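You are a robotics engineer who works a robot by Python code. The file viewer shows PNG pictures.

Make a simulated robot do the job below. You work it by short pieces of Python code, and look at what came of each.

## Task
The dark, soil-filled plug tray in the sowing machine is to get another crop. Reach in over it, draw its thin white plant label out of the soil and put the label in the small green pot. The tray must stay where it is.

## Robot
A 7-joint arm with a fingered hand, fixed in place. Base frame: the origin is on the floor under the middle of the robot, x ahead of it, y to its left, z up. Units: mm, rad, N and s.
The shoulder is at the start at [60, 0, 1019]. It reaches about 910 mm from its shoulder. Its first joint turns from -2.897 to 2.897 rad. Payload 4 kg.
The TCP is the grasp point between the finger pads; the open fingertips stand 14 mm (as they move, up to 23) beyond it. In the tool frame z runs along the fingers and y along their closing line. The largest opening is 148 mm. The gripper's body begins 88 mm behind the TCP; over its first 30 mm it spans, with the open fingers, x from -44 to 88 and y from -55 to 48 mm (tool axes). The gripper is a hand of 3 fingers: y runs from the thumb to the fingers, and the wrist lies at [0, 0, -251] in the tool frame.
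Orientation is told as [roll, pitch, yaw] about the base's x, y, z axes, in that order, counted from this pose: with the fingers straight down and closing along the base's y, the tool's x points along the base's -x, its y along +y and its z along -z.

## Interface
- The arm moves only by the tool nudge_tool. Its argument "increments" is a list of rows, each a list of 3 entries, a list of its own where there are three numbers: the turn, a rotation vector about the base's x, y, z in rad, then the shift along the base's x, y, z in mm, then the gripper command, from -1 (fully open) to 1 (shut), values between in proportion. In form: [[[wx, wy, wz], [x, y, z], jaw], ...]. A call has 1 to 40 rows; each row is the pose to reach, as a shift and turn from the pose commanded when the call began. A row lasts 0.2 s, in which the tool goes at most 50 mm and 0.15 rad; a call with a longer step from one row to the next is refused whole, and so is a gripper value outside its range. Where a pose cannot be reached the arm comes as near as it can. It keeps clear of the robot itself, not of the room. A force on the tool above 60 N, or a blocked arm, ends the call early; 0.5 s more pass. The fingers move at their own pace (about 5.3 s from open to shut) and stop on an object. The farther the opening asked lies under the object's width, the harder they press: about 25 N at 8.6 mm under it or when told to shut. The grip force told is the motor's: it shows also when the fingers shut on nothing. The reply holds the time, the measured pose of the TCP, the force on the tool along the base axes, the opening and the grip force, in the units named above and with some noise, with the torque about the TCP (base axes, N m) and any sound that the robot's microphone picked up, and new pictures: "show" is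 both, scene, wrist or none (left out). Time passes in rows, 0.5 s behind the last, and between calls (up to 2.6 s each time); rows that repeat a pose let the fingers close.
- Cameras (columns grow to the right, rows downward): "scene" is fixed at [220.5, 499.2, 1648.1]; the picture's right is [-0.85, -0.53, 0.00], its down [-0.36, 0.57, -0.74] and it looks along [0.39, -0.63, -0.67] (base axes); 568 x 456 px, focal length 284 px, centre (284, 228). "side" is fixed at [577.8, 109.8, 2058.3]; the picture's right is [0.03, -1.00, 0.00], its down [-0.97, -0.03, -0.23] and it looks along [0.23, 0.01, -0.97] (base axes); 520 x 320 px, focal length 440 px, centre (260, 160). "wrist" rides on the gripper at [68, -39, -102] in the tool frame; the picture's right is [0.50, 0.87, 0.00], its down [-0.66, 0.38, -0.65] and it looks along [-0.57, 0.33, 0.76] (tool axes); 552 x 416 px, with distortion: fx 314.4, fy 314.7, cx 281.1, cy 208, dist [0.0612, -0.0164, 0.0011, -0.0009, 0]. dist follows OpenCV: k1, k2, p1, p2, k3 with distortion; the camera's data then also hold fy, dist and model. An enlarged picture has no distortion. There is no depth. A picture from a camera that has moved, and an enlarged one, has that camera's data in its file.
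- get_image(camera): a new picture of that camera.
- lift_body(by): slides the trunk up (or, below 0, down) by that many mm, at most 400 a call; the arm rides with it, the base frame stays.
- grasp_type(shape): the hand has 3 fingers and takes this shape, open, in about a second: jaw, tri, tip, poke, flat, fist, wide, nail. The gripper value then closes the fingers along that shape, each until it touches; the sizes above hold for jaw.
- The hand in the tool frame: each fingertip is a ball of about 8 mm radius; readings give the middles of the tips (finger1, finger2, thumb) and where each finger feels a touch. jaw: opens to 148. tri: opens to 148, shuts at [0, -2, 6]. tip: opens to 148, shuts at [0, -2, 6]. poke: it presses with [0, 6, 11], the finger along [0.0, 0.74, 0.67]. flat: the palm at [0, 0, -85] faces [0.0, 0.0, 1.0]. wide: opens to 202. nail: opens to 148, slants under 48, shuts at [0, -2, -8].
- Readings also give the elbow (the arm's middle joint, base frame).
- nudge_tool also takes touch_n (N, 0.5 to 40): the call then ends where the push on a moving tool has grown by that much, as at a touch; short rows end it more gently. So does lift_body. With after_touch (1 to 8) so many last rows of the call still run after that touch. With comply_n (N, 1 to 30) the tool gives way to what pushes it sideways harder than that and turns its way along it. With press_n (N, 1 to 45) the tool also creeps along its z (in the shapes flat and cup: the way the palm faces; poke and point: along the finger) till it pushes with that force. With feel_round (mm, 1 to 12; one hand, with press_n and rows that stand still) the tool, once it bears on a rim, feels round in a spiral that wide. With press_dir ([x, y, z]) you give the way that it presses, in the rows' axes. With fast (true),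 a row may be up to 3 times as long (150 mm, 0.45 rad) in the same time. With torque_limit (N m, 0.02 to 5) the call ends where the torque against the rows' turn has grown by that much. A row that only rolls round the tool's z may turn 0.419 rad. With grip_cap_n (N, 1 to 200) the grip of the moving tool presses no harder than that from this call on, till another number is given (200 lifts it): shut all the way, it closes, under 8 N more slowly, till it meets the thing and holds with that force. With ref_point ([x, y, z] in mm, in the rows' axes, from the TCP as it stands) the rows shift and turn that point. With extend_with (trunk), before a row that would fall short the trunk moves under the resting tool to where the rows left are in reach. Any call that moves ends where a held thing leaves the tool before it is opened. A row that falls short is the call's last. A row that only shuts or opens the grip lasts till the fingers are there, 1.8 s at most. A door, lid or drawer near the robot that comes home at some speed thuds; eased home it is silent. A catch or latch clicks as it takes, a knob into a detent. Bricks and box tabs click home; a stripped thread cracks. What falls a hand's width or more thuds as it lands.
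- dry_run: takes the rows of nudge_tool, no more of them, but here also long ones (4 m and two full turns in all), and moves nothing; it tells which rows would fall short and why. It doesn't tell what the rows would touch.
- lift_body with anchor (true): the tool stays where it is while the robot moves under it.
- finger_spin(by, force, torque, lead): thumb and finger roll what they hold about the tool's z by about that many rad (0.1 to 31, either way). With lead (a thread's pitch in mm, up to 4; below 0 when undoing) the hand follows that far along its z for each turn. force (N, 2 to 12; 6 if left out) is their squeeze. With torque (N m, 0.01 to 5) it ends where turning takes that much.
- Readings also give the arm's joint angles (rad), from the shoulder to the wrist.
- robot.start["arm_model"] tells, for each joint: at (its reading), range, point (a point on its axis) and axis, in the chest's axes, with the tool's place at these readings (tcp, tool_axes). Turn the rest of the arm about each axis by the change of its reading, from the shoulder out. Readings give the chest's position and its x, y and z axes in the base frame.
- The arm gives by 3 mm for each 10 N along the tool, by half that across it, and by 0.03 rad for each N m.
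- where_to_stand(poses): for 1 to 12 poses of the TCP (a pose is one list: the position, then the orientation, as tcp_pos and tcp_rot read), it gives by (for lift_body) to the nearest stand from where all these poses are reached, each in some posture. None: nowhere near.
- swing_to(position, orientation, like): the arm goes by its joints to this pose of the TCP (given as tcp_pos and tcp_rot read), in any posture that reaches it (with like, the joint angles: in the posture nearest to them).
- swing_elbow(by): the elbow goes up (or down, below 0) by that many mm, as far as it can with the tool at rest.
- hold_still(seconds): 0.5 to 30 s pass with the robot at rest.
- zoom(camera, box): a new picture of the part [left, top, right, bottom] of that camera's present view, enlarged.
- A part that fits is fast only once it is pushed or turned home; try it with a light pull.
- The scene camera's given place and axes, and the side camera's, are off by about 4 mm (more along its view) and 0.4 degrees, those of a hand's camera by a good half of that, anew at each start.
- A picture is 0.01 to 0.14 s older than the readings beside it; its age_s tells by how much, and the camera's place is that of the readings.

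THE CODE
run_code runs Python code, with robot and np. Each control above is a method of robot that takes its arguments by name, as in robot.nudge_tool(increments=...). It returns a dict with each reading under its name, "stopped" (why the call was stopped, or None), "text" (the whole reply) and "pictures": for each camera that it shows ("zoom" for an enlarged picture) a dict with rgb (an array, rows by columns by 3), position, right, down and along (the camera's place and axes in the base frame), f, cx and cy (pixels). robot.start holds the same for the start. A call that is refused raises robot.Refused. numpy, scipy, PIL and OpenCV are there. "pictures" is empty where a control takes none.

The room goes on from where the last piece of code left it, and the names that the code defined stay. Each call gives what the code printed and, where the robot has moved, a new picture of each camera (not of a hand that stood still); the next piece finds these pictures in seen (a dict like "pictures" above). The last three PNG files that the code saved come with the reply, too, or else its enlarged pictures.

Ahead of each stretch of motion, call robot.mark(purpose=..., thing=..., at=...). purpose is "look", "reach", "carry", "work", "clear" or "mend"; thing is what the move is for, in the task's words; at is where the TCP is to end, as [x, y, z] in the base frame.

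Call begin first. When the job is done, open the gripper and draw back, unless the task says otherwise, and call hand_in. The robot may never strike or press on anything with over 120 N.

Request:
begin()

```text
The code runs in /workdir/runs/start0.
time: 0.0
tcp_pos: [435.3, 216.7, 1240.6]
tcp_rot: [-0.001, -0.004, 0.0]
contact_force: [0.4, 0.5, 0.2]
moment: [0.01, 0.0, 0.0]
finger_gap: 147.7
gripper_force: 0.1
shape: jaw
fingertips: [[70.9, 40.7, 5.5], [-70.9, 41.4, 6.4], [-0.1, -82.1, 5.6]]
joint angles: [-0.525, 0.368, 0.002, 0.759, 0.0, 2.011, -1.044]
elbow: [195.5, 77.4, 1317.9]
trunk travel left (down, up): [-454.0, 136.0]
chest position: [-0.7, -0.5, 1019.2]
chest axes: [[1.0, 0.0, 0.0], [0.0, 1.0, -0.0001], [0.0, 0.0001, 1.0]]
at 0 s; pictures: scene, wrist, side
```

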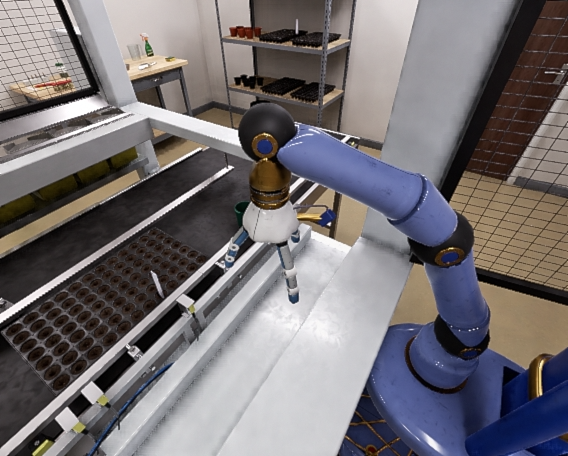

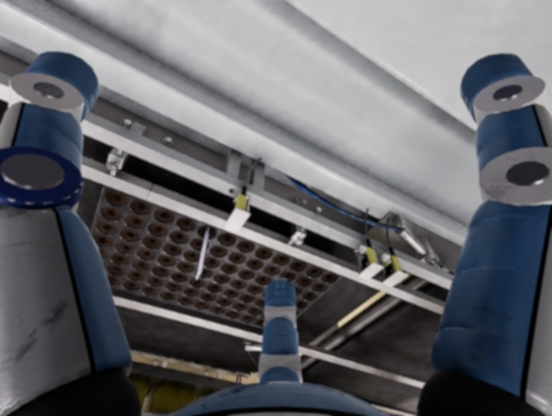

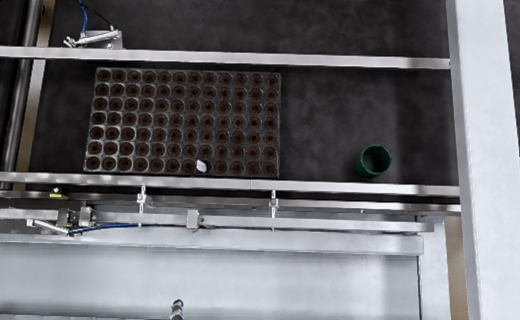

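```python
print(robot.start.keys())
print(robot.start['arm_model'])
for k,v in robot.start['pictures'].items():
    print(k,{a:b for a,b in v.items() if a!='rgb'})
z1=robot.zoom(camera='scene',box=[115,250,205,322])
z2=robot.zoom(camera='side',box=[160,135,250,190])
z3=robot.zoom(camera='wrist',box=[155,210,255,290])
for z in (z1,z2,z3):
    print({a:(b if a!='rgb' else b.shape) for a,b in z['pictures']['zoom'].items()})
```

```text
dict_keys(['stopped', 'text', 'time', 'tcp_pos', 'tcp_rot', 'contact_force', 'moment', 'finger_gap', 'gripper_force', 'shape', 'fingertips', 'joint angles', 'elbow', 'trunk travel left (down, up)', 'chest position', 'chest axes', 'pictures', 'arm_model'])
{'at': [-0.52465, 0.36844, 0.00105, 0.75869, -0.00017, 2.00992, -1.04458], 'range': [[-2.86234, 2.86234], [-1.46608, 2.05949], [-2.56563, 2.56563], [0.03491, 2.56563], [-2.86234, 2.86234], [-2.00713, 2.00713], [-3.00197, 3.00197]], 'point': [[60.0, -0.1, -161.7], [60.0, -0.1, 0.2], [91.4, 18.1, 94.4], [194.3, 77.7, 301.1], [261.7, 116.7, 378.5], [433.5, 216.3, 472.9], [433.7, 216.5, 402.9]], 'axis': [[0.0, 0.0001, -1.0], [-0.5009, 0.8655, 0.0001], [0.3117, 0.1803, 0.9329], [-0.5017, 0.865, 0.0005], [0.7814, 0.453, 0.4292], [-0.5017, 0.865, 0.0004], [0.0037, 0.0025, -1.0]], 'slides': [False, False, False, False, False, False, False], 'tcp': [434.4, 216.9, 222.2], 'tool_axes': [[-1.0, 0.0007, -0.0036], [0.0007, 1.0, 0.0025], [0.0037, 0.0025, -1.0]]}
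scene {'position': array([ 220.5,  499.2, 1648.1]), 'right': array([-0.8461, -0.533 ,  0.    ]), 'down': array([-0.3581,  0.5686, -0.7406]), 'along': array([ 0.3947, -0.6266, -0.672 ]), 'f': 284.5, 'cx': 284.0, 'cy': 228.0, 'age_s': 0.054}
wrist {'position': array([ 365.6,  177.5, 1342.7]), 'right': array([-0.4992,  0.8665,  0.001 ]), 'down': array([0.6528, 0.3752, 0.6581]), 'along': array([ 0.5699,  0.3291, -0.753 ]), 'f': 314.4, 'cx': 281.1, 'cy': 208.0, 'fy': 314.7, 'dist': array([ 0.0612, -0.0164,  0.0011, -0.0009,  0.    ]), 'model': 'radial', 'age_s': 0.045}
side {'position': array([ 577.8,  109.8, 2058.3]), 'right': array([ 0.0296, -0.9996,  0.    ]), 'down': array([-0.9718, -0.0288, -0.2341]), 'along': array([ 0.234 ,  0.0069, -0.9722]), 'f': 439.6, 'cx': 260.0, 'cy': 160.0, 'age_s': 0.033}
{'position': array([ 220.5,  499.2, 1648.1]), 'right': array([-0.8461, -0.533 ,  0.    ]), 'down': array([-0.3581,  0.5686, -0.7406]), 'along': array([ 0.3947, -0.6266, -0.672 ]), 'f': 1795.5, 'cx': 1066.6, 'cy': -138.0, 'age_s': 0.054, 'rgb': (456, 568, 3)}
{'position': array([ 577.8,  109.8, 2058.3]), 'right': array([ 0.0296, -0.9996,  0.    ]), 'down': array([-0.9718, -0.0288, -0.2341]), 'along': array([ 0.234 ,  0.0069, -0.9722]), 'f': 2539.9, 'cx': 577.8, 'cy': 145.6, 'age_s': 0.033, 'rgb': (320, 520, 3)}
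{'position': array([ 365.6,  177.5, 1342.7]), 'right': array([-0.4992,  0.8665,  0.001 ]), 'down': array([0.6528, 0.3752, 0.6581]), 'along': array([ 0.5699,  0.3291, -0.753 ]), 'f': 1648.7, 'cx': 671.0, 'cy': -10.0, 'age_s': 0.045, 'rgb': (417, 552, 3)}
at 0 s; pictures: 002_zoom.png, 003_zoom.png, 004_zoom.png
```

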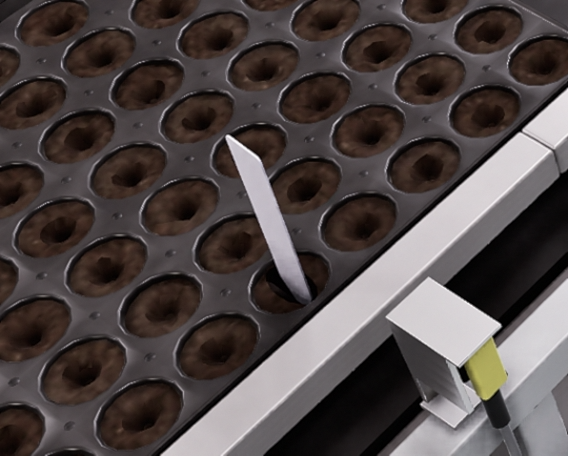

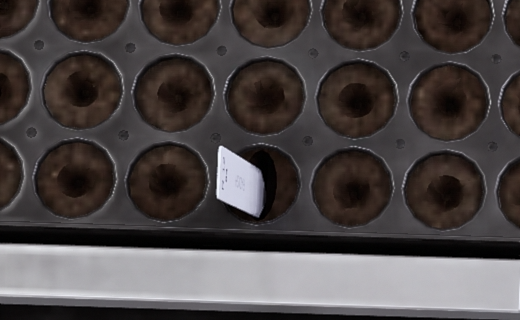

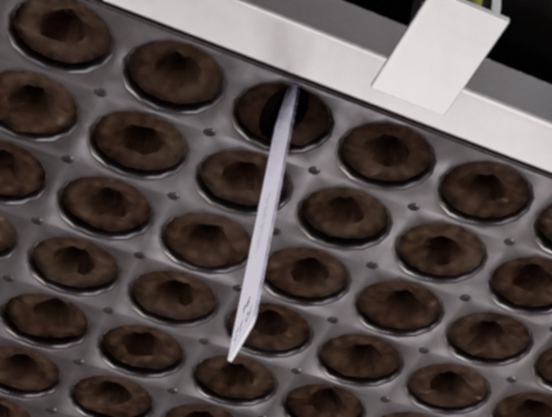

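```python
from PIL import Image
import cv2
def ray(p,u,v):
    if 'dist' in p and p.get('dist') is not None:
        K=np.array([[p['f'],0,p['cx']],[0,p['fy'],p['cy']],[0,0,1]])
        x,y=cv2.undistortPoints(np.array([[[u,v]]],float),K,np.array(p['dist']))[0,0]
    else:
        x=(u-p['cx'])/p['f'];y=(v-p['cy'])/p['f']
    d=np.array(p['along'])+x*np.array(p['right'])+y*np.array(p['down'])
    return np.array(p['position'],float),d/np.linalg.norm(d)
def tri(*rs):
    A=np.zeros((3,3));b=np.zeros(3)
    for o,d in rs:
        M=np.eye(3)-np.outer(d,d);A+=M;b+=M@o
    X=np.linalg.solve(A,b)
    return X.round(1),[round(float(np.linalg.norm(np.cross(X-o,d))),1) for o,d in rs]
def proj(p,X):
    d=np.array(X,float)-p['position']
    c=np.array([d@p['right'],d@p['down'],d@p['along']])
    if 'dist' in p:
        K=np.array([[p['f'],0,p['cx']],[0,p['fy'],p['cy']],[0,0,1]])
        return cv2.projectPoints(c[None],np.zeros(3),np.zeros(3),K,np.array(p['dist']))[0][0,0]
    return np.array([p['cx']+p['f']*c[0]/c[2],p['cy']+p['f']*c[1]/c[2]])
def onz(r,z):
    o,d=r;return (o+d*(z-o[2])/d[2]).round(1)
S1,S2,S3=[z['pictures']['zoom'] for z in (z1,z2,z3)]
print('far top',tri(ray(S1,227,136),ray(S2,219,146),ray(S3,230,361)))
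print('near top',tri(ray(S1,260,160),ray(S2,217,197),ray(S3,254,322)))
print('base',tri(ray(S1,305,300),ray(S2,260,200),ray(S3,293,88)))
print('cell',tri(ray(S1,290,282),ray(S2,260,183),ray(S3,283,115)))
print('cell next',tri(ray(S1,358,221),ray(S2,353,187),ray(S3,387,153)))
a=robot.zoom(camera='scene',box=[135,262,183,302])['pictures']['zoom']
b=robot.zoom(camera='side',box=[335,130,415,190])['pictures']['zoom']
c=robot.zoom(camera='scene',box=[205,175,285,240])['pictures']['zoom']
```

```text
far top (array([ 818.8,  269.1, 1017.9]), [7.2, 4.8, 5.7])
near top (array([ 797.3,  269.2, 1016.1]), [7.2, 4.8, 5.8])
base (array([824.1, 268.7, 886.3]), [8.0, 5.0, 6.5])
cell (array([830.5, 268.4, 896. ]), [7.4, 4.9, 6.6])
cell next (array([798.7, 253.1, 942.3]), [18.8, 43.1, 52.5])
at 0 s; pictures: 005_zoom.png, 006_zoom.png, 007_zoom.png
```

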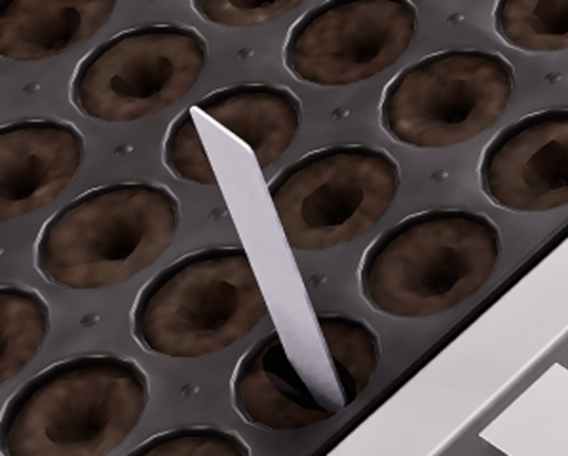

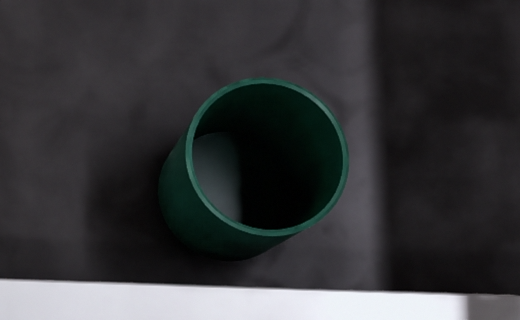

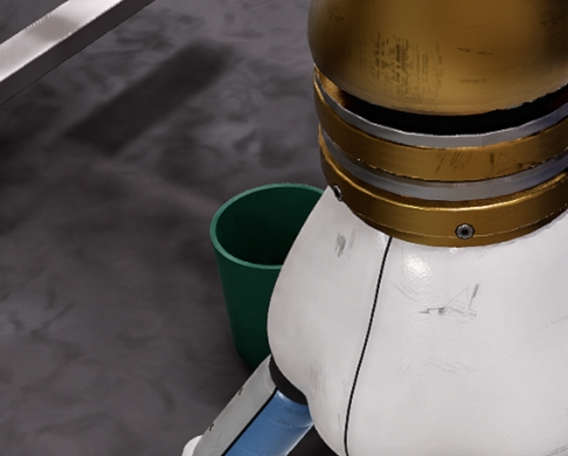

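```python
def mosaic(cam,W,H,nx,ny,name):
    rows=[];ps=[]
    for j in range(ny):
        r=[]
        for i in range(nx):
            p=robot.zoom(camera=cam,box=[W*i/nx,H*j/ny,W*(i+1)/nx,H*(j+1)/ny])['pictures']['zoom']
            r.append(p['rgb']);ps.append(p)
        rows.append(np.hstack(r))
    im=np.vstack(rows);Image.fromarray(im).save(name)
    p=dict(ps[0]);p['rgb']=im
    return p
MS=mosaic('scene',568,456,2,2,'ms.png')
MD=mosaic('side',520,320,2,2,'md.png')
Image.fromarray(robot.start['pictures']['wrist']['rgb']).resize((1104,832),Image.LANCZOS).save('mw.png')
for p in (MS,MD): print({a:(b if a!='rgb' else b.shape) for a,b in p.items()})
```

```text
{'position': array([ 220.5,  499.2, 1648.1]), 'right': array([-0.8461, -0.533 ,  0.    ]), 'down': array([-0.3581,  0.5686, -0.7406]), 'along': array([ 0.3947, -0.6266, -0.672 ]), 'f': 569.0, 'cx': 568.0, 'cy': 456.0, 'age_s': 0.054, 'rgb': (912, 1136, 3)}
{'position': array([ 577.8,  109.8, 2058.3]), 'right': array([ 0.0296, -0.9996,  0.    ]), 'down': array([-0.9718, -0.0288, -0.2341]), 'along': array([ 0.234 ,  0.0069, -0.9722]), 'f': 879.2, 'cx': 520.0, 'cy': 320.0, 'age_s': 0.033, 'rgb': (640, 1040, 3)}
at 0 s; pictures: ms.png, md.png, mw.png
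```

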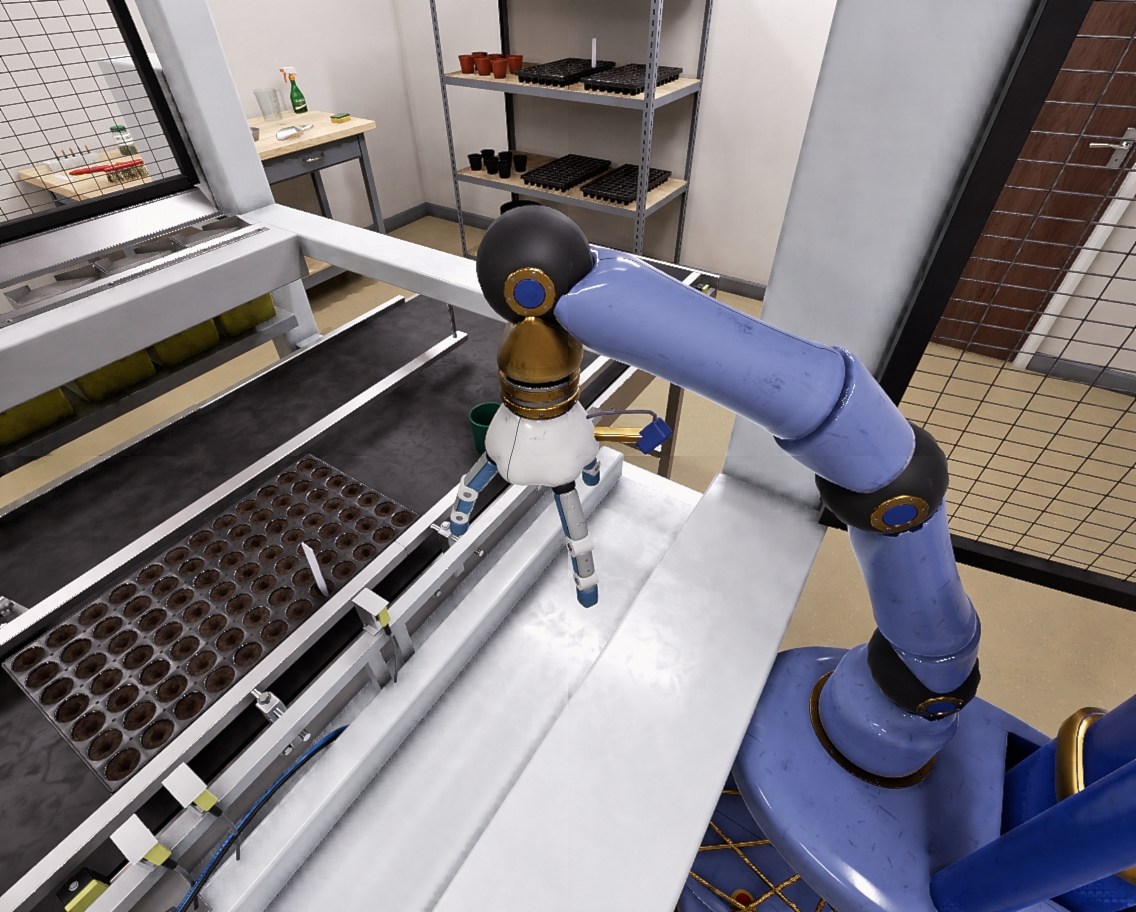

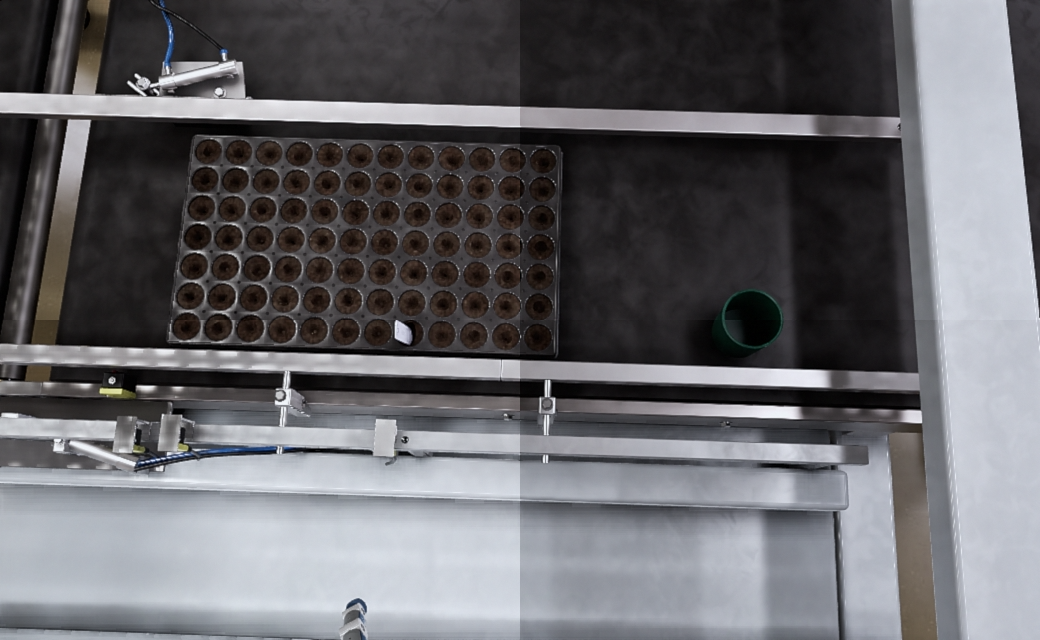

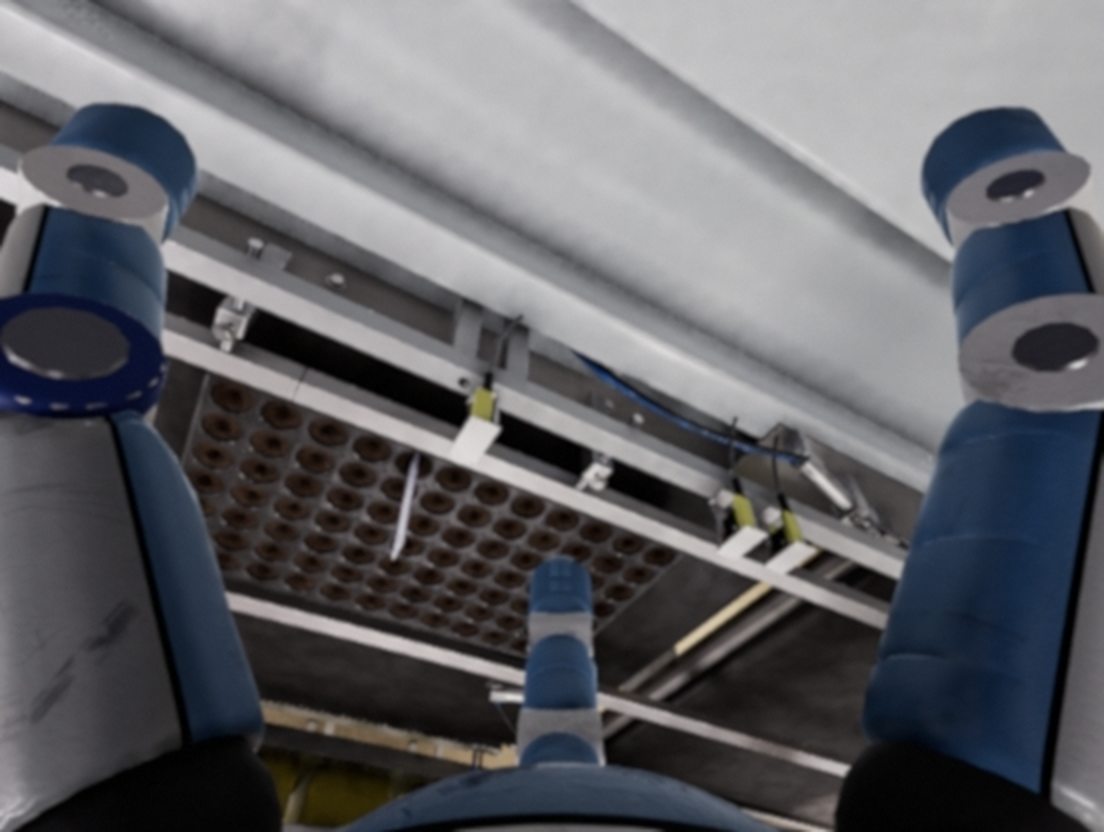

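```python
def Z(cam,box):
    return robot.zoom(camera=cam,box=box)['pictures']['zoom']
def big(cam,box,nx,ny,name):
    l,t,r,b=box;rows=[];ps=[]
    for j in range(ny):
        rr=[]
        for i in range(nx):
            p=Z(cam,[l+(r-l)*i/nx,t+(b-t)*j/ny,l+(r-l)*(i+1)/nx,t+(b-t)*(j+1)/ny]);rr.append(p['rgb']);ps.append(p)
        rows.append(np.hstack(rr))
    im=np.vstack(rows);Image.fromarray(im).save(name)
    p=dict(ps[0]);p['rgb']=im
    print([(q['f'],q['cx'],q['cy']) for q in ps])
    return p
BS=big('scene',[0,220,284,448],2,2,'bs.png')
BD=big('side',[40,50,365,250],2,2,'bd.png')
BW=Z('wrist',[80,130,420,386]);Image.fromarray(BW['rgb']).resize((1104,832),Image.LANCZOS).save('bw.png');print({a:(b if a!='rgb' else b.shape) for a,b in BW.items()})
```

```text
[(1138.0, 1136.0, 32.0), (1138.0, 568.0, 32.0), (1138.0, 1136.0, -424.0), (1138.0, 568.0, -424.0)]
[(1406.7, 704.0, 352.0), (1406.7, 184.0, 352.0), (1406.7, 704.0, 32.0), (1406.7, 184.0, 32.0)]
{'position': array([ 365.6,  177.5, 1342.7]), 'right': array([-0.4992,  0.8665,  0.001 ]), 'down': array([0.6528, 0.3752, 0.6581]), 'along': array([ 0.5699,  0.3291, -0.753 ]), 'f': 520.2, 'cx': 324.7, 'cy': 128.5, 'age_s': 0.045, 'rgb': (417, 552, 3)}
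at 0 s; pictures: bs.png, bd.png, bw.png
```

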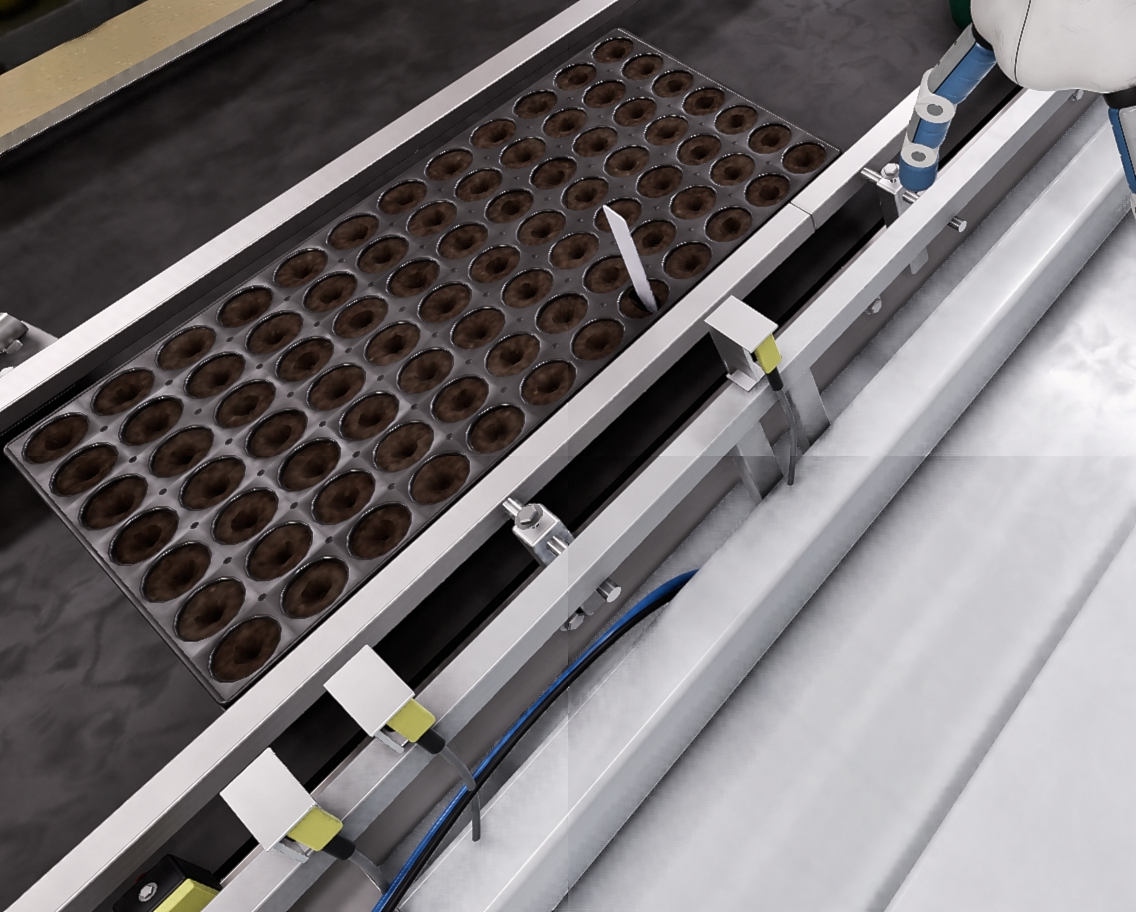

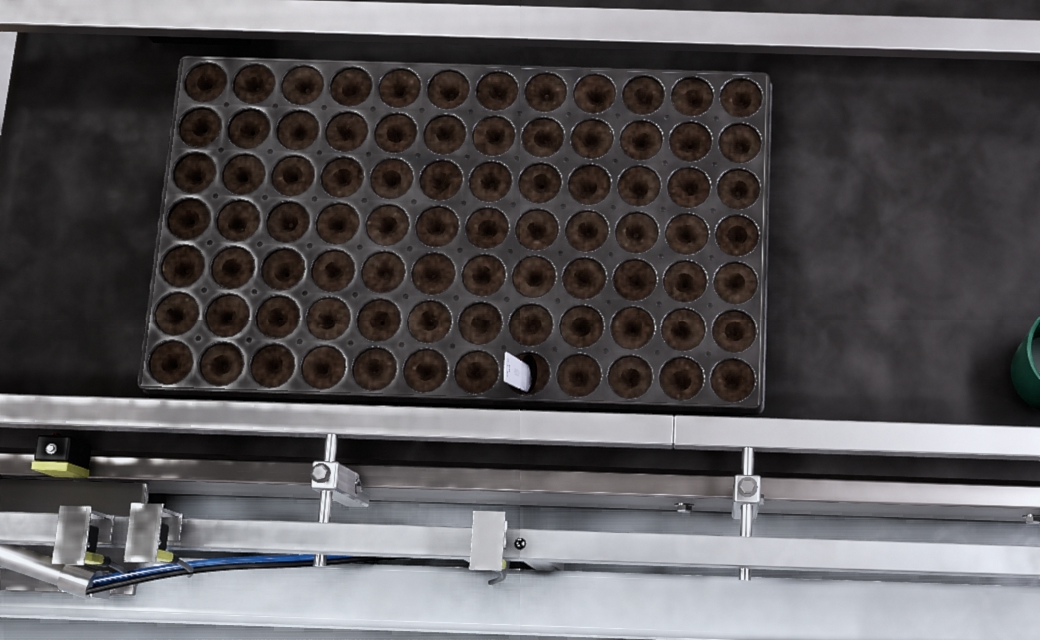

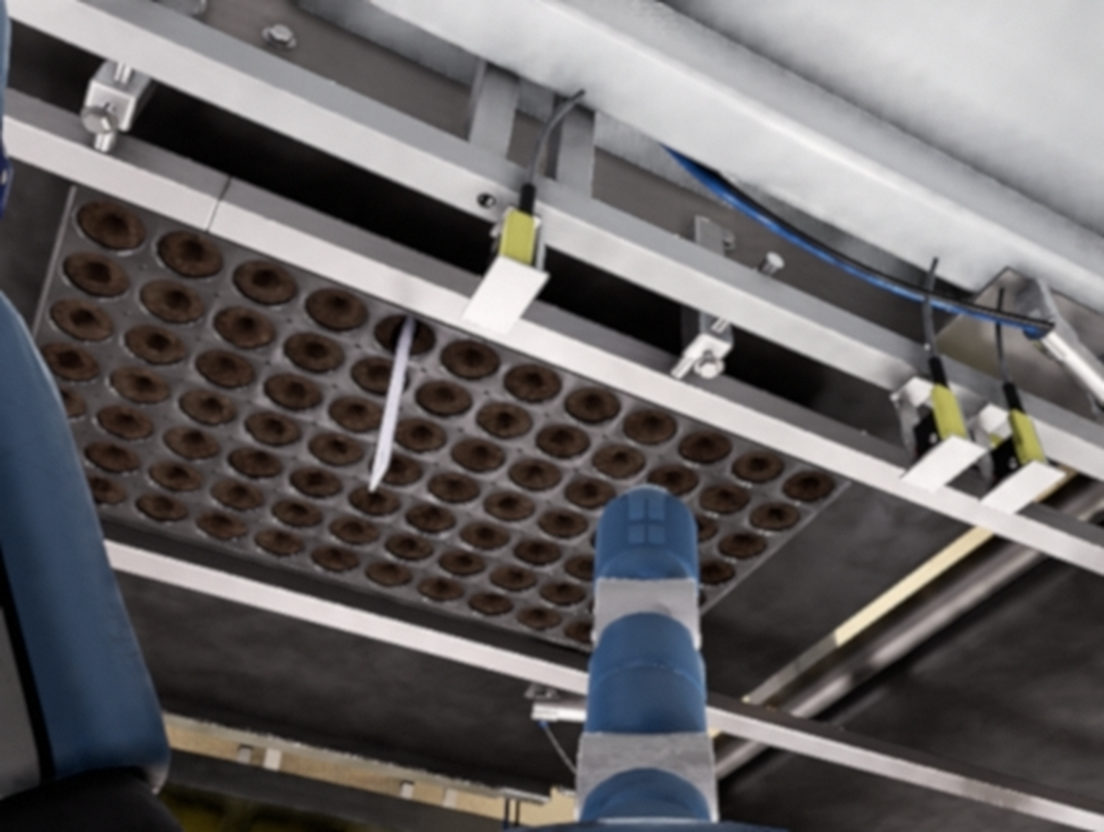

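```python
from scipy.optimize import least_squares
from scipy.spatial.transform import Rotation as Rot
BW2=dict(BW);BW2['f']=BW['f']*2;BW2['cx']=BW['cx']*2;BW2['cy']=BW['cy']*2
k=834/832
obs={ # name: list of (cam,pic,u,v)
'c0':[('s',BS,244,649),('d',BD,170,362),('w',BW2,810,487*k)],
'c11':[('s',BS,804,157),('d',BD,733,379),('w',BW2,111,227*k)],
'c5':[('s',BS,548,382),('d',BD,425,370),('w',BW2,532,383*k)],
'f0':[('s',BS,56,438),('d',BD,205,81)],
'f11':[('s',BS,612,49),('d',BD,741,97)],
'f10':[('s',BS,575,76),('d',BD,692,96),('w',BW2,161,508*k)],
'f4':[('s',BS,301,267),('d',BD,399,87),('w',BW2,491,603*k)],
'seam_f':[('s',BS,788,203),('d',BD,675,415),('w',BW2,208,231*k)],
'seam_n':[('s',BS,810,215),('d',BD,674,444),('w',BW2,219,201*k)],
'b1_fl':[('s',BS,705,319),('d',BD,473,511),('w',BW2,503,335*k)],
'b1_fr':[('s',BS,731,295),('d',BD,505,512),('w',BW2,461,319*k)],
'b1_nl':[('s',BS,751,351),('d',BD,470,569),('w',BW2,549,275*k)],
'b1_nr':[('s',BS,777,326),('d',BD,502,570),('w',BW2,497,254*k)],
'b2_fl':[('s',BS,324,685),('d',BD,131,503),('w',BW2,931,492*k)],
'b2_fr':[('s',BS,367,644),('d',BD,163,504),('w',BW2,901,480*k)],
'b3_fl':[('s',BS,220,793),('d',BD,60,506),('w',BW2,1010,514*k)],
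'b3_fr':[('s',BS,269,747),('d',BD,92,507),('w',BW2,981,502*k)],
'bolt1':[('s',BS,529,515),('d',BD,320,471),('w',BW2,710,367*k)],
'bolt2':[('s',BS,891,170),('d',BD,747,486),('w',BW2,97,121*k)],
'lab_far':[('s',S1,227,136),('d',S2,219,146),('w',S3,230,361)],
'lab_near':[('s',S1,260,159),('d',S2,217,197),('w',S3,254,322)],
'lab_cell':[('s',S1,290,282),('d',S2,260,183),('w',S3,283,115)],
}
names=list(obs)
def corr(p,c):
    q=dict(p);R=Rot.from_rotvec(c[3:]).as_matrix()
    q['position']=np.array(p['position'])+c[:3]
    for a_ in('right','down','along'): q[a_]=R@np.array(p[a_])
    return q
ci={'s':0,'d':1,'w':2}
X0=np.array([tri(*[ray(p,u,v) for _,p,u,v in obs[n]])[0] for n in names])
def res(x):
    C=x[:18].reshape(3,6);X=x[18:].reshape(-1,3);r=[]
    for n,P in zip(names,X):
        for cam,p,u,v in obs[n]:
            r+=list((proj(corr(p,C[ci[cam]]),P)-[u,v])/1.2)
    for i,s in enumerate([1,1,.6]):
        r+=list(C[i,:3]/(3.5*s))+list(C[i,3:]/(0.006*s))
    return np.array(r)
sol=least_squares(res,np.r_[np.zeros(18),X0.ravel()],x_scale='jac')
C=sol.x[:18].reshape(3,6);np.set_printoptions(suppress=True,precision=4)
print(C,np.sqrt(np.mean(sol.fun**2)))
for n,P,Q in zip(names,sol.x[18:].reshape(-1,3),X0):print(n,P.round(1),Q)
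cs=lambda p:corr(p,C[0]);cd=lambda p:corr(p,C[1]);cw=lambda p:corr(p,C[2])
print('pot rim',tri(ray(cs(c),281,226),ray(cd(b),267,157)))
print('lower beam end',tri(ray(cs(MS),622,455),ray(cd(MD),847,509)),tri(ray(cs(MS),607,446),ray(cd(MD),846,473)))
```

```text
[[  5.0063 -15.6628  -3.4719   0.0154  -0.006    0.0309]
 [  8.8569  -5.0604   5.5356   0.002   -0.0062   0.0259]
 [ -4.9908   7.4603  -0.7426  -0.0136  -0.0022  -0.0207]] 3.3237737046843696
c0 [848.8 584.8 878.4] [830.5 571.3 898. ]
c11 [859.8  91.4 868.1] [830.7  95.  895.3]
c5 [852.5 362.3 875.4] [830.1 355.  897.1]
f0 [1107.   590.   881.8] [1094.5  569.5  886.6]
f11 [1121.8  102.5  873.1] [1091.3   88.   888.4]
f10 [1114.2  159.6  878.4] [1073.2  153.4  909.2]
f4 [1098.1  419.3  891. ] [1067.3  406.9  914.6]
seam_f [823.8 142.4 878.7] [797.  143.4 905.1]
seam_n [798.1 142.1 879.1] [772.3 143.3 905.7]
b1_fl [717.2 292.7 981.6] [700.4 288.5 998. ]
b1_fr [717.7 269.8 981. ] [700.3 265.8 997.9]
b1_nl [671.1 293.7 981.6] [656.7 289.3 997.1]
b1_nr [673.3 269.  978.3] [657.6 265.3 995.2]
b2_fl [711.3 556.9 981. ] [700.2 548.8 993. ]
b2_fr [710.4 532.7 982.7] [699.3 525.1 994.2]
b3_fl [707.3 613.1 978.5] [696.6 603.8 990.9]
b3_fr [706.5 588.6 979.7] [695.9 579.9 991.6]
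bolt1 [752.3 435.5 908. ] [737.  428.1 924.4]
bolt2 [762.2  76.1 894.9] [736.5  81.3 922.8]
lab_far [ 840.2  273.7 1002. ] [ 818.8  269.1 1017.9]
lab_near [ 817.9  273.5 1000.3] [ 797.2  269.1 1016.4]
lab_cell [854.9 273.1 872.7] [830.5 268.4 896. ]
pot rim (array([ 892.9, -193.5,  901.2]), [0.2, 0.2])
lower beam end (array([ 654.4, -353.8,  782.8]), [3.4, 3.4]) (array([ 701.2, -357. ,  783.4]), [1.6, 1.6])
at 0 s; pictures: none, as the robot has not moved
```

```python
obs['f10']=obs['f10'][:2];obs['f4']=obs['f4'][:2]
X0=np.array([tri(*[ray(p,u,v) for _,p,u,v in obs[n]])[0] for n in names])
sol=least_squares(res,np.r_[np.zeros(18),X0.ravel()],x_scale='jac',loss='soft_l1')
C=sol.x[:18].reshape(3,6)
print(C,np.sqrt(np.mean(sol.fun**2)),np.abs(sol.fun).max())
for n,P,Q in zip(names,sol.x[18:].reshape(-1,3),X0):print(n,P.round(1),Q)
print('pot rim',tri(ray(cs(c),281,226),ray(cd(b),267,157)))
print('lower beam end',tri(ray(cs(MS),622,455),ray(cd(MD),847,509)),tri(ray(cs(MS),607,446),ray(cd(MD),846,473)))
# fingertip check
print('finger2 tip', proj(cs(BS),[435.3+71,216.7+41,1234.6]),proj(cd(MD),[435.3+71,216.7+41,1234.6]),proj(BS,[435.3+71,216.7+41,1234.6]),proj(MD,[435.3+71,216.7+41,1234.6]))
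```

```text
[[ 3.181   3.2743  0.8635  0.0019 -0.0041  0.0094]
 [ 0.2791 -0.8715 -1.2159  0.0061 -0.0006  0.0003]
 [-1.0618 -0.577   0.1119 -0.0033  0.0001 -0.0006]] 0.4718345140364825 1.6366641680168452
c0 [837.6 580.  891.7] [830.5 571.3 898. ]
c11 [835.9  99.3 893.5] [830.7  95.  895.3]
c5 [836.9 360.9 892. ] [830.1 355.  897.1]
f0 [1096.4  578.9  891.3] [1094.5  569.5  886.6]
f11 [1092.7   99.   895.4] [1091.3   88.   888.4]
f10 [1092.7  142.3  894.5] [1091.2  131.6  887.7]
f4 [1094.2  403.6  893.5] [1092.5  394.1  888.1]
seam_f [802.3 147.8 902.8] [797.  143.4 905.1]
seam_n [777.4 147.6 903.6] [772.3 143.3 905.7]
b1_fl [706.2 292.9 993.8] [700.4 288.5 998. ]
b1_fr [705.7 270.5 994.5] [700.3 265.8 997.9]
b1_nl [661.7 294.  993.2] [656.7 289.3 997.1]
b1_nr [662.9 269.6 991.3] [657.6 265.3 995.2]
b2_fl [705.5 556.6 988. ] [700.2 548.8 993. ]
b2_fr [704.7 532.5 989.4] [699.3 525.1 994.2]
b3_fl [702.2 612.3 985.5] [696.6 603.8 990.9]
b3_fr [701.2 588.  986.6] [695.9 579.9 991.6]
bolt1 [742.3 434.3 919.8] [737.  428.1 924.4]
bolt2 [741.   85.1 921.5] [736.5  81.3 922.8]
lab_far [ 824.9  274.  1014.8] [ 818.8  269.1 1017.9]
lab_near [ 803.2  273.9 1013.3] [ 797.2  269.1 1016.4]
lab_cell [836.9 273.5 891.8] [830.5 268.4 896. ]
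pot rim (array([ 860.1, -182.3,  930.5]), [0.2, 0.2])
lower beam end (array([ 623.3, -330.6,  820.5]), [1.0, 1.0]) (array([ 668.4, -334.5,  821.6]), [3.6, 3.6])
finger2 tip [919.8238 170.9425] [356.5781 610.0182] [898.5409 171.7852] [352.0673 608.9853]
at 0 s; pictures: none, as the robot has not moved
```

```python
def ony(r,y):
    o,d=r;return (o+d*(y-o[1])/d[1]).round(1)
def onx(r,x):
    o,d=r;return (o+d*(x-o[0])/d[0]).round(1)
for uv in [(190,109),(286,355),(318,405),(254,152),(345,398),(338,410)]:
    print(uv,ony(ray(cs(a),*uv),274))
print('pot')
for uv in [(186,157),(349,157),(267,78),(267,236)]: print(onz(ray(cd(b),*uv),930.5))
for uv in [(210,228),(281,183),(270,270)]: print(onz(ray(cs(c),*uv),930.5))
for z in (830,840,850): print(z,onz(ray(cd(b),159,197),z),onz(ray(cd(b),222,260),z), proj(cd(b),[860,-182,z]),proj(cs(c),[860,-182,z]))
print('ledge')
for z in (950,1000,1050,1100,1150):
    print(z,onz(ray(cs(MS),724,476),z),onz(ray(cs(MS),440,912),z),'| w',onz(ray(cw(robot.start['pictures']['wrist']),285,0),z),onz(ray(cw(robot.start['pictures']['wrist']),475,134),z),'| outer',onz(ray(cs(MS),826,528),z),onz(ray(cs(MS),668,912),z))
print('beam')
for z in (950,1000,1050,1100,1150,1200):
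    print(z,onz(ray(cs(MS),300,236),z),onz(ray(cs(MS),476,290),z),'|',onz(ray(cs(MS),275,204),z),onz(ray(cs(MS),476,260),z),'| d',onz(ray(cd(MD),912,0),z),onz(ray(cd(MD),965,640),z),onz(ray(cd(MD),1005,0),z))
```

```text
(190, 109) [ 826.2  274.  1013.3]
(286, 355) [843.1 274.  895.3]
(318, 405) [838.9 274.  874.7]
(254, 152) [ 802.3  274.  1012.4]
(345, 398) [819.6 274.  893.4]
(338, 410) [827.7 274.  881.2]
pot
[ 859.  -142.3  930.5]
[ 861.3 -222.6  930.5]
[ 900.7 -183.5  930.5]
[ 820.3 -180.9  930.5]
[ 893.7 -158.7  930.5]
[ 886.1 -215.2  930.5]
[ 839.8 -147.2  930.5]
830 [ 861.6 -149.7  830. ] [ 828.2 -182.4  830. ] [219.647  201.6208] [296.4566 354.9981]
840 [ 859.3 -147.6  840. ] [ 826.1 -180.1  840. ] [224.0037 197.5245] [294.952  342.8375]
850 [ 857.  -145.5  850. ] [ 824.1 -177.7  850. ] [228.429  193.3638] [293.4308 330.5428]
ledge
950 [ 383.8 -247.6  950. ] [391.6 477.2 950. ] | w [411.5 207.9 950. ] [415.6 507.5 950. ] | outer [ 202.2 -221.7  950. ] [205.3 357.6 950. ]
1000 [ 372.3 -193.9 1000. ] [ 379.6  479.  1000. ] | w [ 405.5  203.9 1000. ] [ 409.1  465.4 1000. ] | outer [ 203.7 -169.9 1000. ] [ 206.6  367.9 1000. ]
1050 [ 360.9 -140.3 1050. ] [ 367.5  480.8 1050. ] | w [ 399.5  200.  1050. ] [ 402.6  423.3 1050. ] | outer [ 205.2 -118.1 1050. ] [ 207.9  378.3 1050. ]
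1100 [ 349.4  -86.6 1100. ] [ 355.5  482.6 1100. ] | w [ 393.5  196.1 1100. ] [ 396.1  381.3 1100. ] | outer [ 206.8  -66.3 1100. ] [ 209.2  388.7 1100. ]
1150 [ 338.   -32.9 1150. ] [ 343.5  484.4 1150. ] | w [ 387.6  192.1 1150. ] [ 389.6  339.2 1150. ] | outer [ 208.3  -14.5 1150. ] [ 210.6  399.  1150. ]
beam
950 [1937.1 -566.8  950. ] [1214.4 -572.7  950. ] | [2264.7 -714.6  950. ] [1339.5 -724.   950. ] | d [1327.  -417.3  950. ] [ 469.6 -416.2  950. ] [1330.4 -548.5  950. ]
1000 [1814.6 -490.3 1000. ] [1143.5 -495.8 1000. ] | [2118.7 -627.5 1000. ] [1259.7 -636.2 1000. ] | d [1293.1 -393.5 1000. ] [ 474.5 -392.5 1000. ] [1296.4 -518.8 1000. ]
1050 [1692.  -413.8 1050. ] [1072.7 -418.8 1050. ] | [1972.7 -540.5 1050. ] [1179.8 -548.5 1050. ] | d [1259.3 -369.8 1050. ] [ 479.4 -368.8 1050. ] [1262.4 -489.1 1050. ]
1100 [1569.4 -337.3 1100. ] [1001.8 -341.9 1100. ] | [1826.7 -453.4 1100. ] [1100.  -460.8 1100. ] | d [1225.5 -346.  1100. ] [ 484.3 -345.  1100. ] [1228.4 -459.4 1100. ]
1150 [1446.9 -260.8 1150. ] [ 930.9 -265.  1150. ] | [1680.7 -366.4 1150. ] [1020.2 -373.  1150. ] | d [1191.7 -322.2 1150. ] [ 489.2 -321.3 1150. ] [1194.5 -429.7 1150. ]
1200 [1324.3 -184.3 1200. ] [ 860.  -188.1 1200. ] | [1534.7 -279.3 1200. ] [ 940.4 -285.3 1200. ] | d [1157.9 -298.5 1200. ] [ 494.1 -297.6 1200. ] [1160.5 -400.  1200. ]
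at 0 s; pictures: none, as the robot has not moved
```

```python
for z in (920,940,960): print('bar',z,onz(ray(cs(BS),640,470),z),onz(ray(cd(BD),420,527),z),onz(ray(cw(BW2),600,257),z))
cmd={'p':np.array(robot.start['tcp_pos'],float),'R':Rot.from_euler('xyz',robot.start['tcp_rot']),'j':-1.0}
def RE(r,p,y): return Rot.from_euler('xyz',[r,p,y],degrees=True)
def row(p,R,j): return [list(map(float,(R*cmd['R'].inv()).as_rotvec())),list(map(float,np.array(p)-cmd['p'])),float(j)]
def ease(n): 
    t=np.arange(1,n+1)/n;return t*t*(3-2*t)
def line(p,R,j,n):
    rv=(R*cmd['R'].inv()).as_rotvec()
    return [row(cmd['p']+s*(np.array(p)-cmd['p']),Rot.from_rotvec(rv*s)*cmd['R'],cmd['j']+(j-cmd['j'])*(i+1)/n) for i,s in enumerate(ease(n))]
RG=RE(0,-50,0)
rows=[row([785,276,1065],RG,.3),row([812,276,999],RG,.3),row([803,276,1060],RG,1),row([795,200,1100],RG,1),row([830,-178,1100],RE(0,-54,-8),1),row([835,-178,985],RE(0,-54,-8),1)]
print(robot.dry_run(increments=rows)['text'])
print(robot.dry_run(increments=line([785,276,1065],RG,.35,20))['text'])
```

```text
bar 920 [705.6 374.5 920. ] [700.5 349.2 920. ] [697.4 336.8 920. ]
bar 940 [692.3 378.  940. ] [698.4 345.  940. ] [681.7 329.2 940. ]
bar 960 [679.1 381.5 960. ] [696.2 340.7 960. ] [666.  321.7 960. ]
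every row is in reach
fingertips at the last pose, as now bent (base frame): [[803.0, -132.0, 925.0], [886.0, -144.0, 1040.0], [828.0, -260.0, 982.0]]
every row is in reach
fingertips at the last pose, as now bent (base frame): [[743.0, 317.0, 1008.0], [834.0, 317.0, 1116.0], [789.0, 194.0, 1062.0]]
at 0 s; pictures: scene, wrist, side
```

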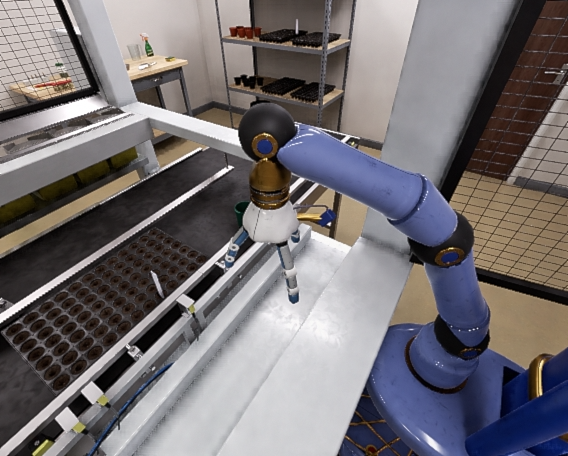

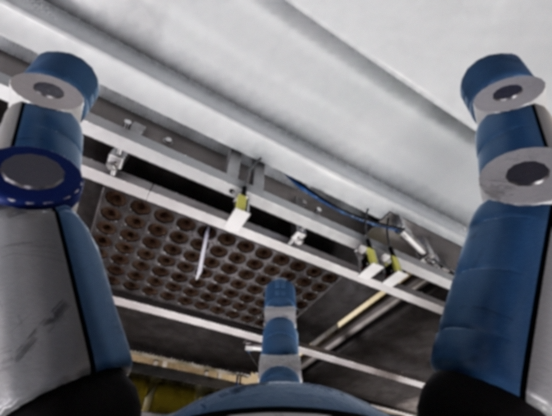

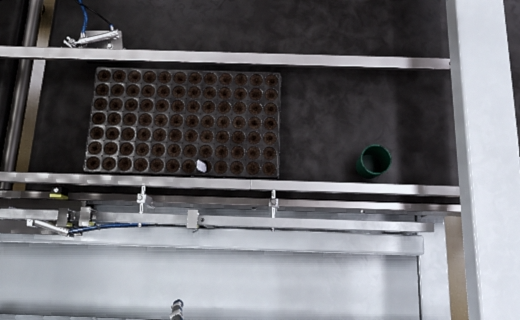

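```python
def go(rows,**kw):
    r=robot.nudge_tool(increments=rows,**kw)
    print(r['text'])
    if r['stopped'] is None:
        cmd['p']=cmd['p']+np.array(rows[-1][1]);cmd['R']=Rot.from_rotvec(rows[-1][0])*cmd['R']
    else:
        cmd['p']=np.array(r['tcp_pos'],float);cmd['R']=Rot.from_euler('xyz',r['tcp_rot'])
    cmd['j']=rows[-1][2]
    return r
robot.mark(purpose='reach',thing='thin white plant label',at=[812,276,999])
r1=go(line([788,276,1055],RG,.48,21))
```

```text
time: 4.7
tcp_pos: [787.6, 276.1, 1055.3]
tcp_rot: [0.006, -0.866, -0.006]
contact_force: [-0.3, 0.4, -0.2]
moment: [0.02, 0.03, -0.02]
finger_gap: 38.1
gripper_force: 0.2
shape: jaw
fingertips: [[19.5, 11.4, 3.3], [-20.0, 12.1, 4.4], [0.3, -24.5, 5.3]]
joint angles: [-0.541, 0.853, -0.159, 0.822, -0.375, 0.716, -0.895]
elbow: [299.1, 136.8, 1213.9]
joints allow a turn about the tool's z of: [4.363, -2.269]
trunk travel left (down, up): [-454.0, 136.0]
chest position: [-0.6, -0.5, 1019.2]
chest axes: [[1.0, 0.0, -0.0001], [0.0, 1.0, -0.0001], [0.0001, 0.0001, 1.0]]
at 5 s; pictures: scene, wrist, side
```

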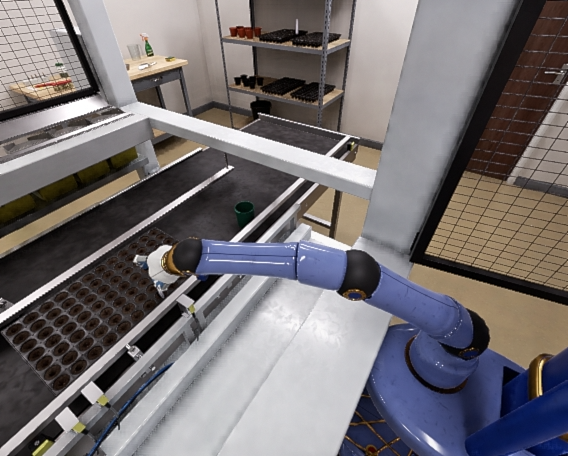

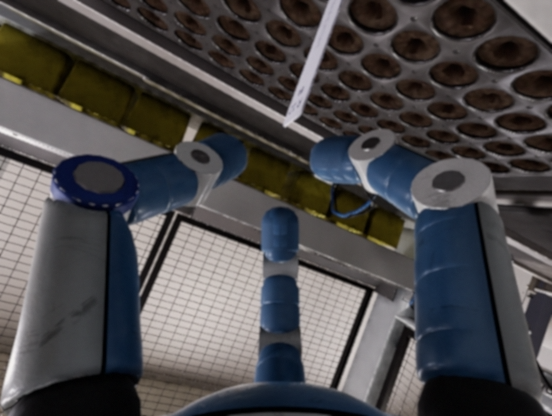

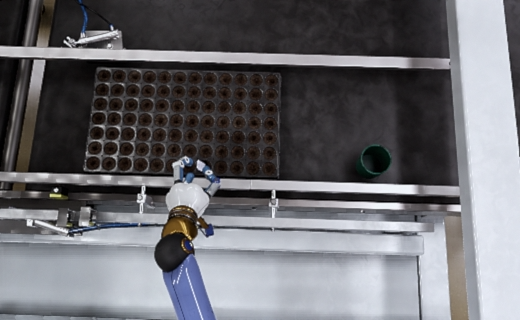

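```python
W1=Z('wrist',[210,0,400,143]);D1=Z('side',[150,135,247,195]);E1=Z('scene',[115,235,215,315])
for P in ([825.5,274,1014],[802.7,274,1013],[843.1,274,895.3],[819.6,274,893.4]):
    print(proj(W1,P),proj(cd(D1),P),proj(cs(E1),P))
print({a_:(b_ if a_!='rgb' else b_.shape) for a_,b_ in W1.items()})
def toolM(r): return Rot.from_euler('xyz',r['tcp_rot']).as_matrix()@np.diag([-1,1,-1])
for t in r1['fingertips']:
    P=np.array(r1['tcp_pos'])+toolM(r1)@np.array(t);print(P,proj(cd(D1),P),proj(cs(E1),P),proj(seen['wrist'],P))
```

```text
[213.3269 323.0101] [257.8644 133.2958] [203.5187 208.2527]
[263.6531 286.6216] [255.0348 182.3668] [234.0992 228.9139]
[ 403.1481 -180.9305] [293.3762 154.4618] [250.9698 331.2038]
[ 474.6914 -283.9416] [291.1086 200.397 ] [280.3433 352.5548]
{'position': array([ 665.6,  237.6, 1070.3]), 'right': array([-0.3234,  0.8671, -0.3788]), 'down': array([-0.0725,  0.3765,  0.9236]), 'along': array([ 0.9435,  0.3262, -0.059 ]), 'f': 920.7, 'cx': 206.8, 'cy': 599.6, 'age_s': 0.037, 'rgb': (417, 552, 3)}
[ 777.4967  287.5804 1038.3524] [212.6323 224.7674] [229.3205 237.1333] [330.1039 160.1008]
[ 803.9263  288.1284 1067.7313] [204.5258 151.6315] [171.9199 174.4772] [281.2095 222.1682]
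[ 791.4079  251.609  1051.5425] [291.6417 190.0758] [262.9069 158.126 ] [226.7147 154.2668]
at 5 s; pictures: 030_zoom.png, 031_zoom.png, 032_zoom.png
```

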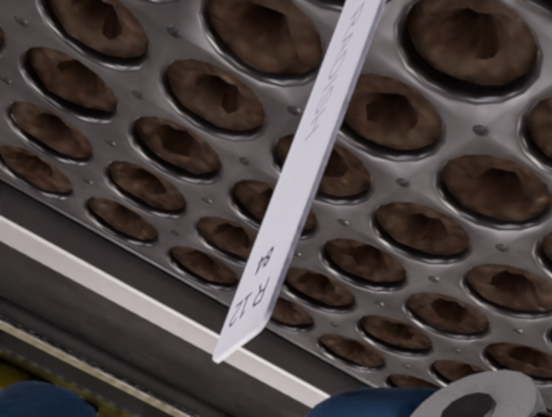

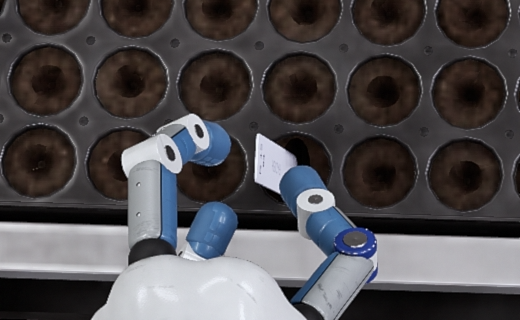

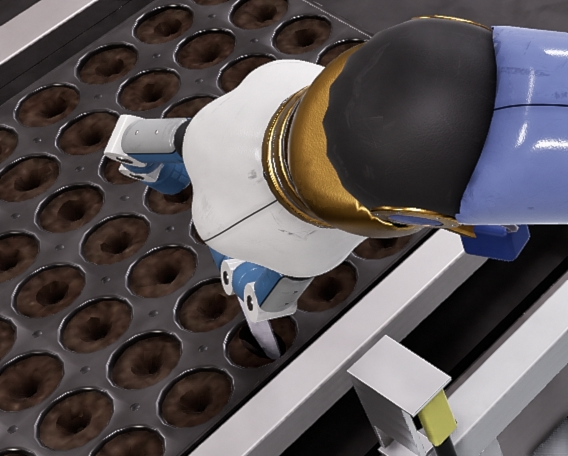

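```python
M0=toolM(robot.start);M1=toolM(r1)
def corrw(p,c,M):  # mount error in the tool frame
    return corr(p,np.r_[M@c[:3],M@c[3:]])
obs['lab_far']=obs['lab_far'][:3]+[('w1',W1,216,359)]
obs['lab_near']=obs['lab_near'][:3]+[('w1',W1,267,321)]
tips1=[np.array(r1['tcp_pos'])+M1@np.array(t) for t in r1['fingertips']]
known=[('d',D1,215,220,tips1[0]),('d',D1,211,146,tips1[1]),('d',D1,300,186,tips1[2]),('s',BS,918,174,np.array(robot.start['tcp_pos'])+M0@np.array(robot.start['fingertips'][1]))]
def cam(C,k_,p):
    if k_=='w': return corrw(p,C[2],M0)
    if k_=='w1': return corrw(p,C[2],M1)
    return corr(p,C[ci[k_]])
def res2(x):
    C=x[:18].reshape(3,6);X=x[18:].reshape(-1,3);r=[]
    for n,P in zip(names,X):
        for k_,p,u,v in obs[n]:
            r+=list((proj(cam(C,k_,p),P)-[u,v])/(3 if k_=='w1' else 1.2))
    for k_,p,u,v,P in known: r+=list((proj(cam(C,k_,p),P)-[u,v])/3)
    for i,s in enumerate([1,1,.5]):
        r+=list(C[i,:3]/(3.5*s))+list(C[i,3:]/(0.006*s))
    return np.array(r)
sol2=least_squares(res2,sol.x,x_scale='jac',loss='soft_l1')
C=sol2.x[:18].reshape(3,6);print(C,np.sqrt(np.mean(sol2.fun**2)),np.abs(sol2.fun).max())
PT=dict(zip(names,sol2.x[18:].reshape(-1,3)))
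for n in ('c0','c11','f0','f11','b1_fl','b1_fr','b1_nl','lab_far','lab_near','lab_cell'):print(n,PT[n].round(1))
print('wrist only',tri(ray(S3,230,361),ray(W1,216,359)),tri(ray(S3,254,322),ray(W1,267,321)))
yl=PT['lab_near'][1]
for uv in [(190,109),(286,355),(318,405),(254,152),(345,398)]: print(uv,ony(ray(cs(a),*uv),yl))
for uv in [(267,321),(382,0),(216,359),(345,0)]: print(uv,ony(ray(cam(C,'w1',W1),*uv),yl))
P2=Z('scene',[215,190,275,238])
```

```text
[[ 2.43    1.5741  1.195   0.0031 -0.0048  0.0117]
 [-0.0398 -0.6207 -3.4757  0.008   0.0005  0.0031]
 [ 1.8594 -0.6687 -1.1686  0.0006 -0.0019 -0.0029]] 0.5089819178289038 1.949384477992156
c0 [833.  580.  897.8]
c11 [832.6 102.6 898.7]
f0 [1089.9  579.5  897.6]
f11 [1087.4  102.9  901.1]
b1_fl [703.5 294.3 998.1]
b1_fr [703.  271.9 998.8]
b1_nl [659.3 295.3 997.3]
lab_far [ 821.3  275.8 1019.5]
lab_near [ 800.   275.7 1017.5]
lab_cell [833.1 275.6 897.3]
wrist only (array([ 814.4,  273.8, 1023.2]), [0.4, 0.4]) (array([ 794.7,  274. , 1020.7]), [0.3, 0.3])
(190, 109) [ 822.9  275.7 1017.4]
(286, 355) [840.3 275.7 899.6]
(318, 405) [836.2 275.7 879. ]
(254, 152) [ 799.   275.7 1016.7]
(345, 398) [816.8 275.7 897.8]
(267, 321) [ 799.4  275.7 1017.5]
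(382, 0) [810.4 275.7 954.1]
(216, 359) [ 820.4  275.7 1020.1]
(345, 0) [837.1 275.7 937.9]
at 5 s; pictures: 033_zoom.png
```

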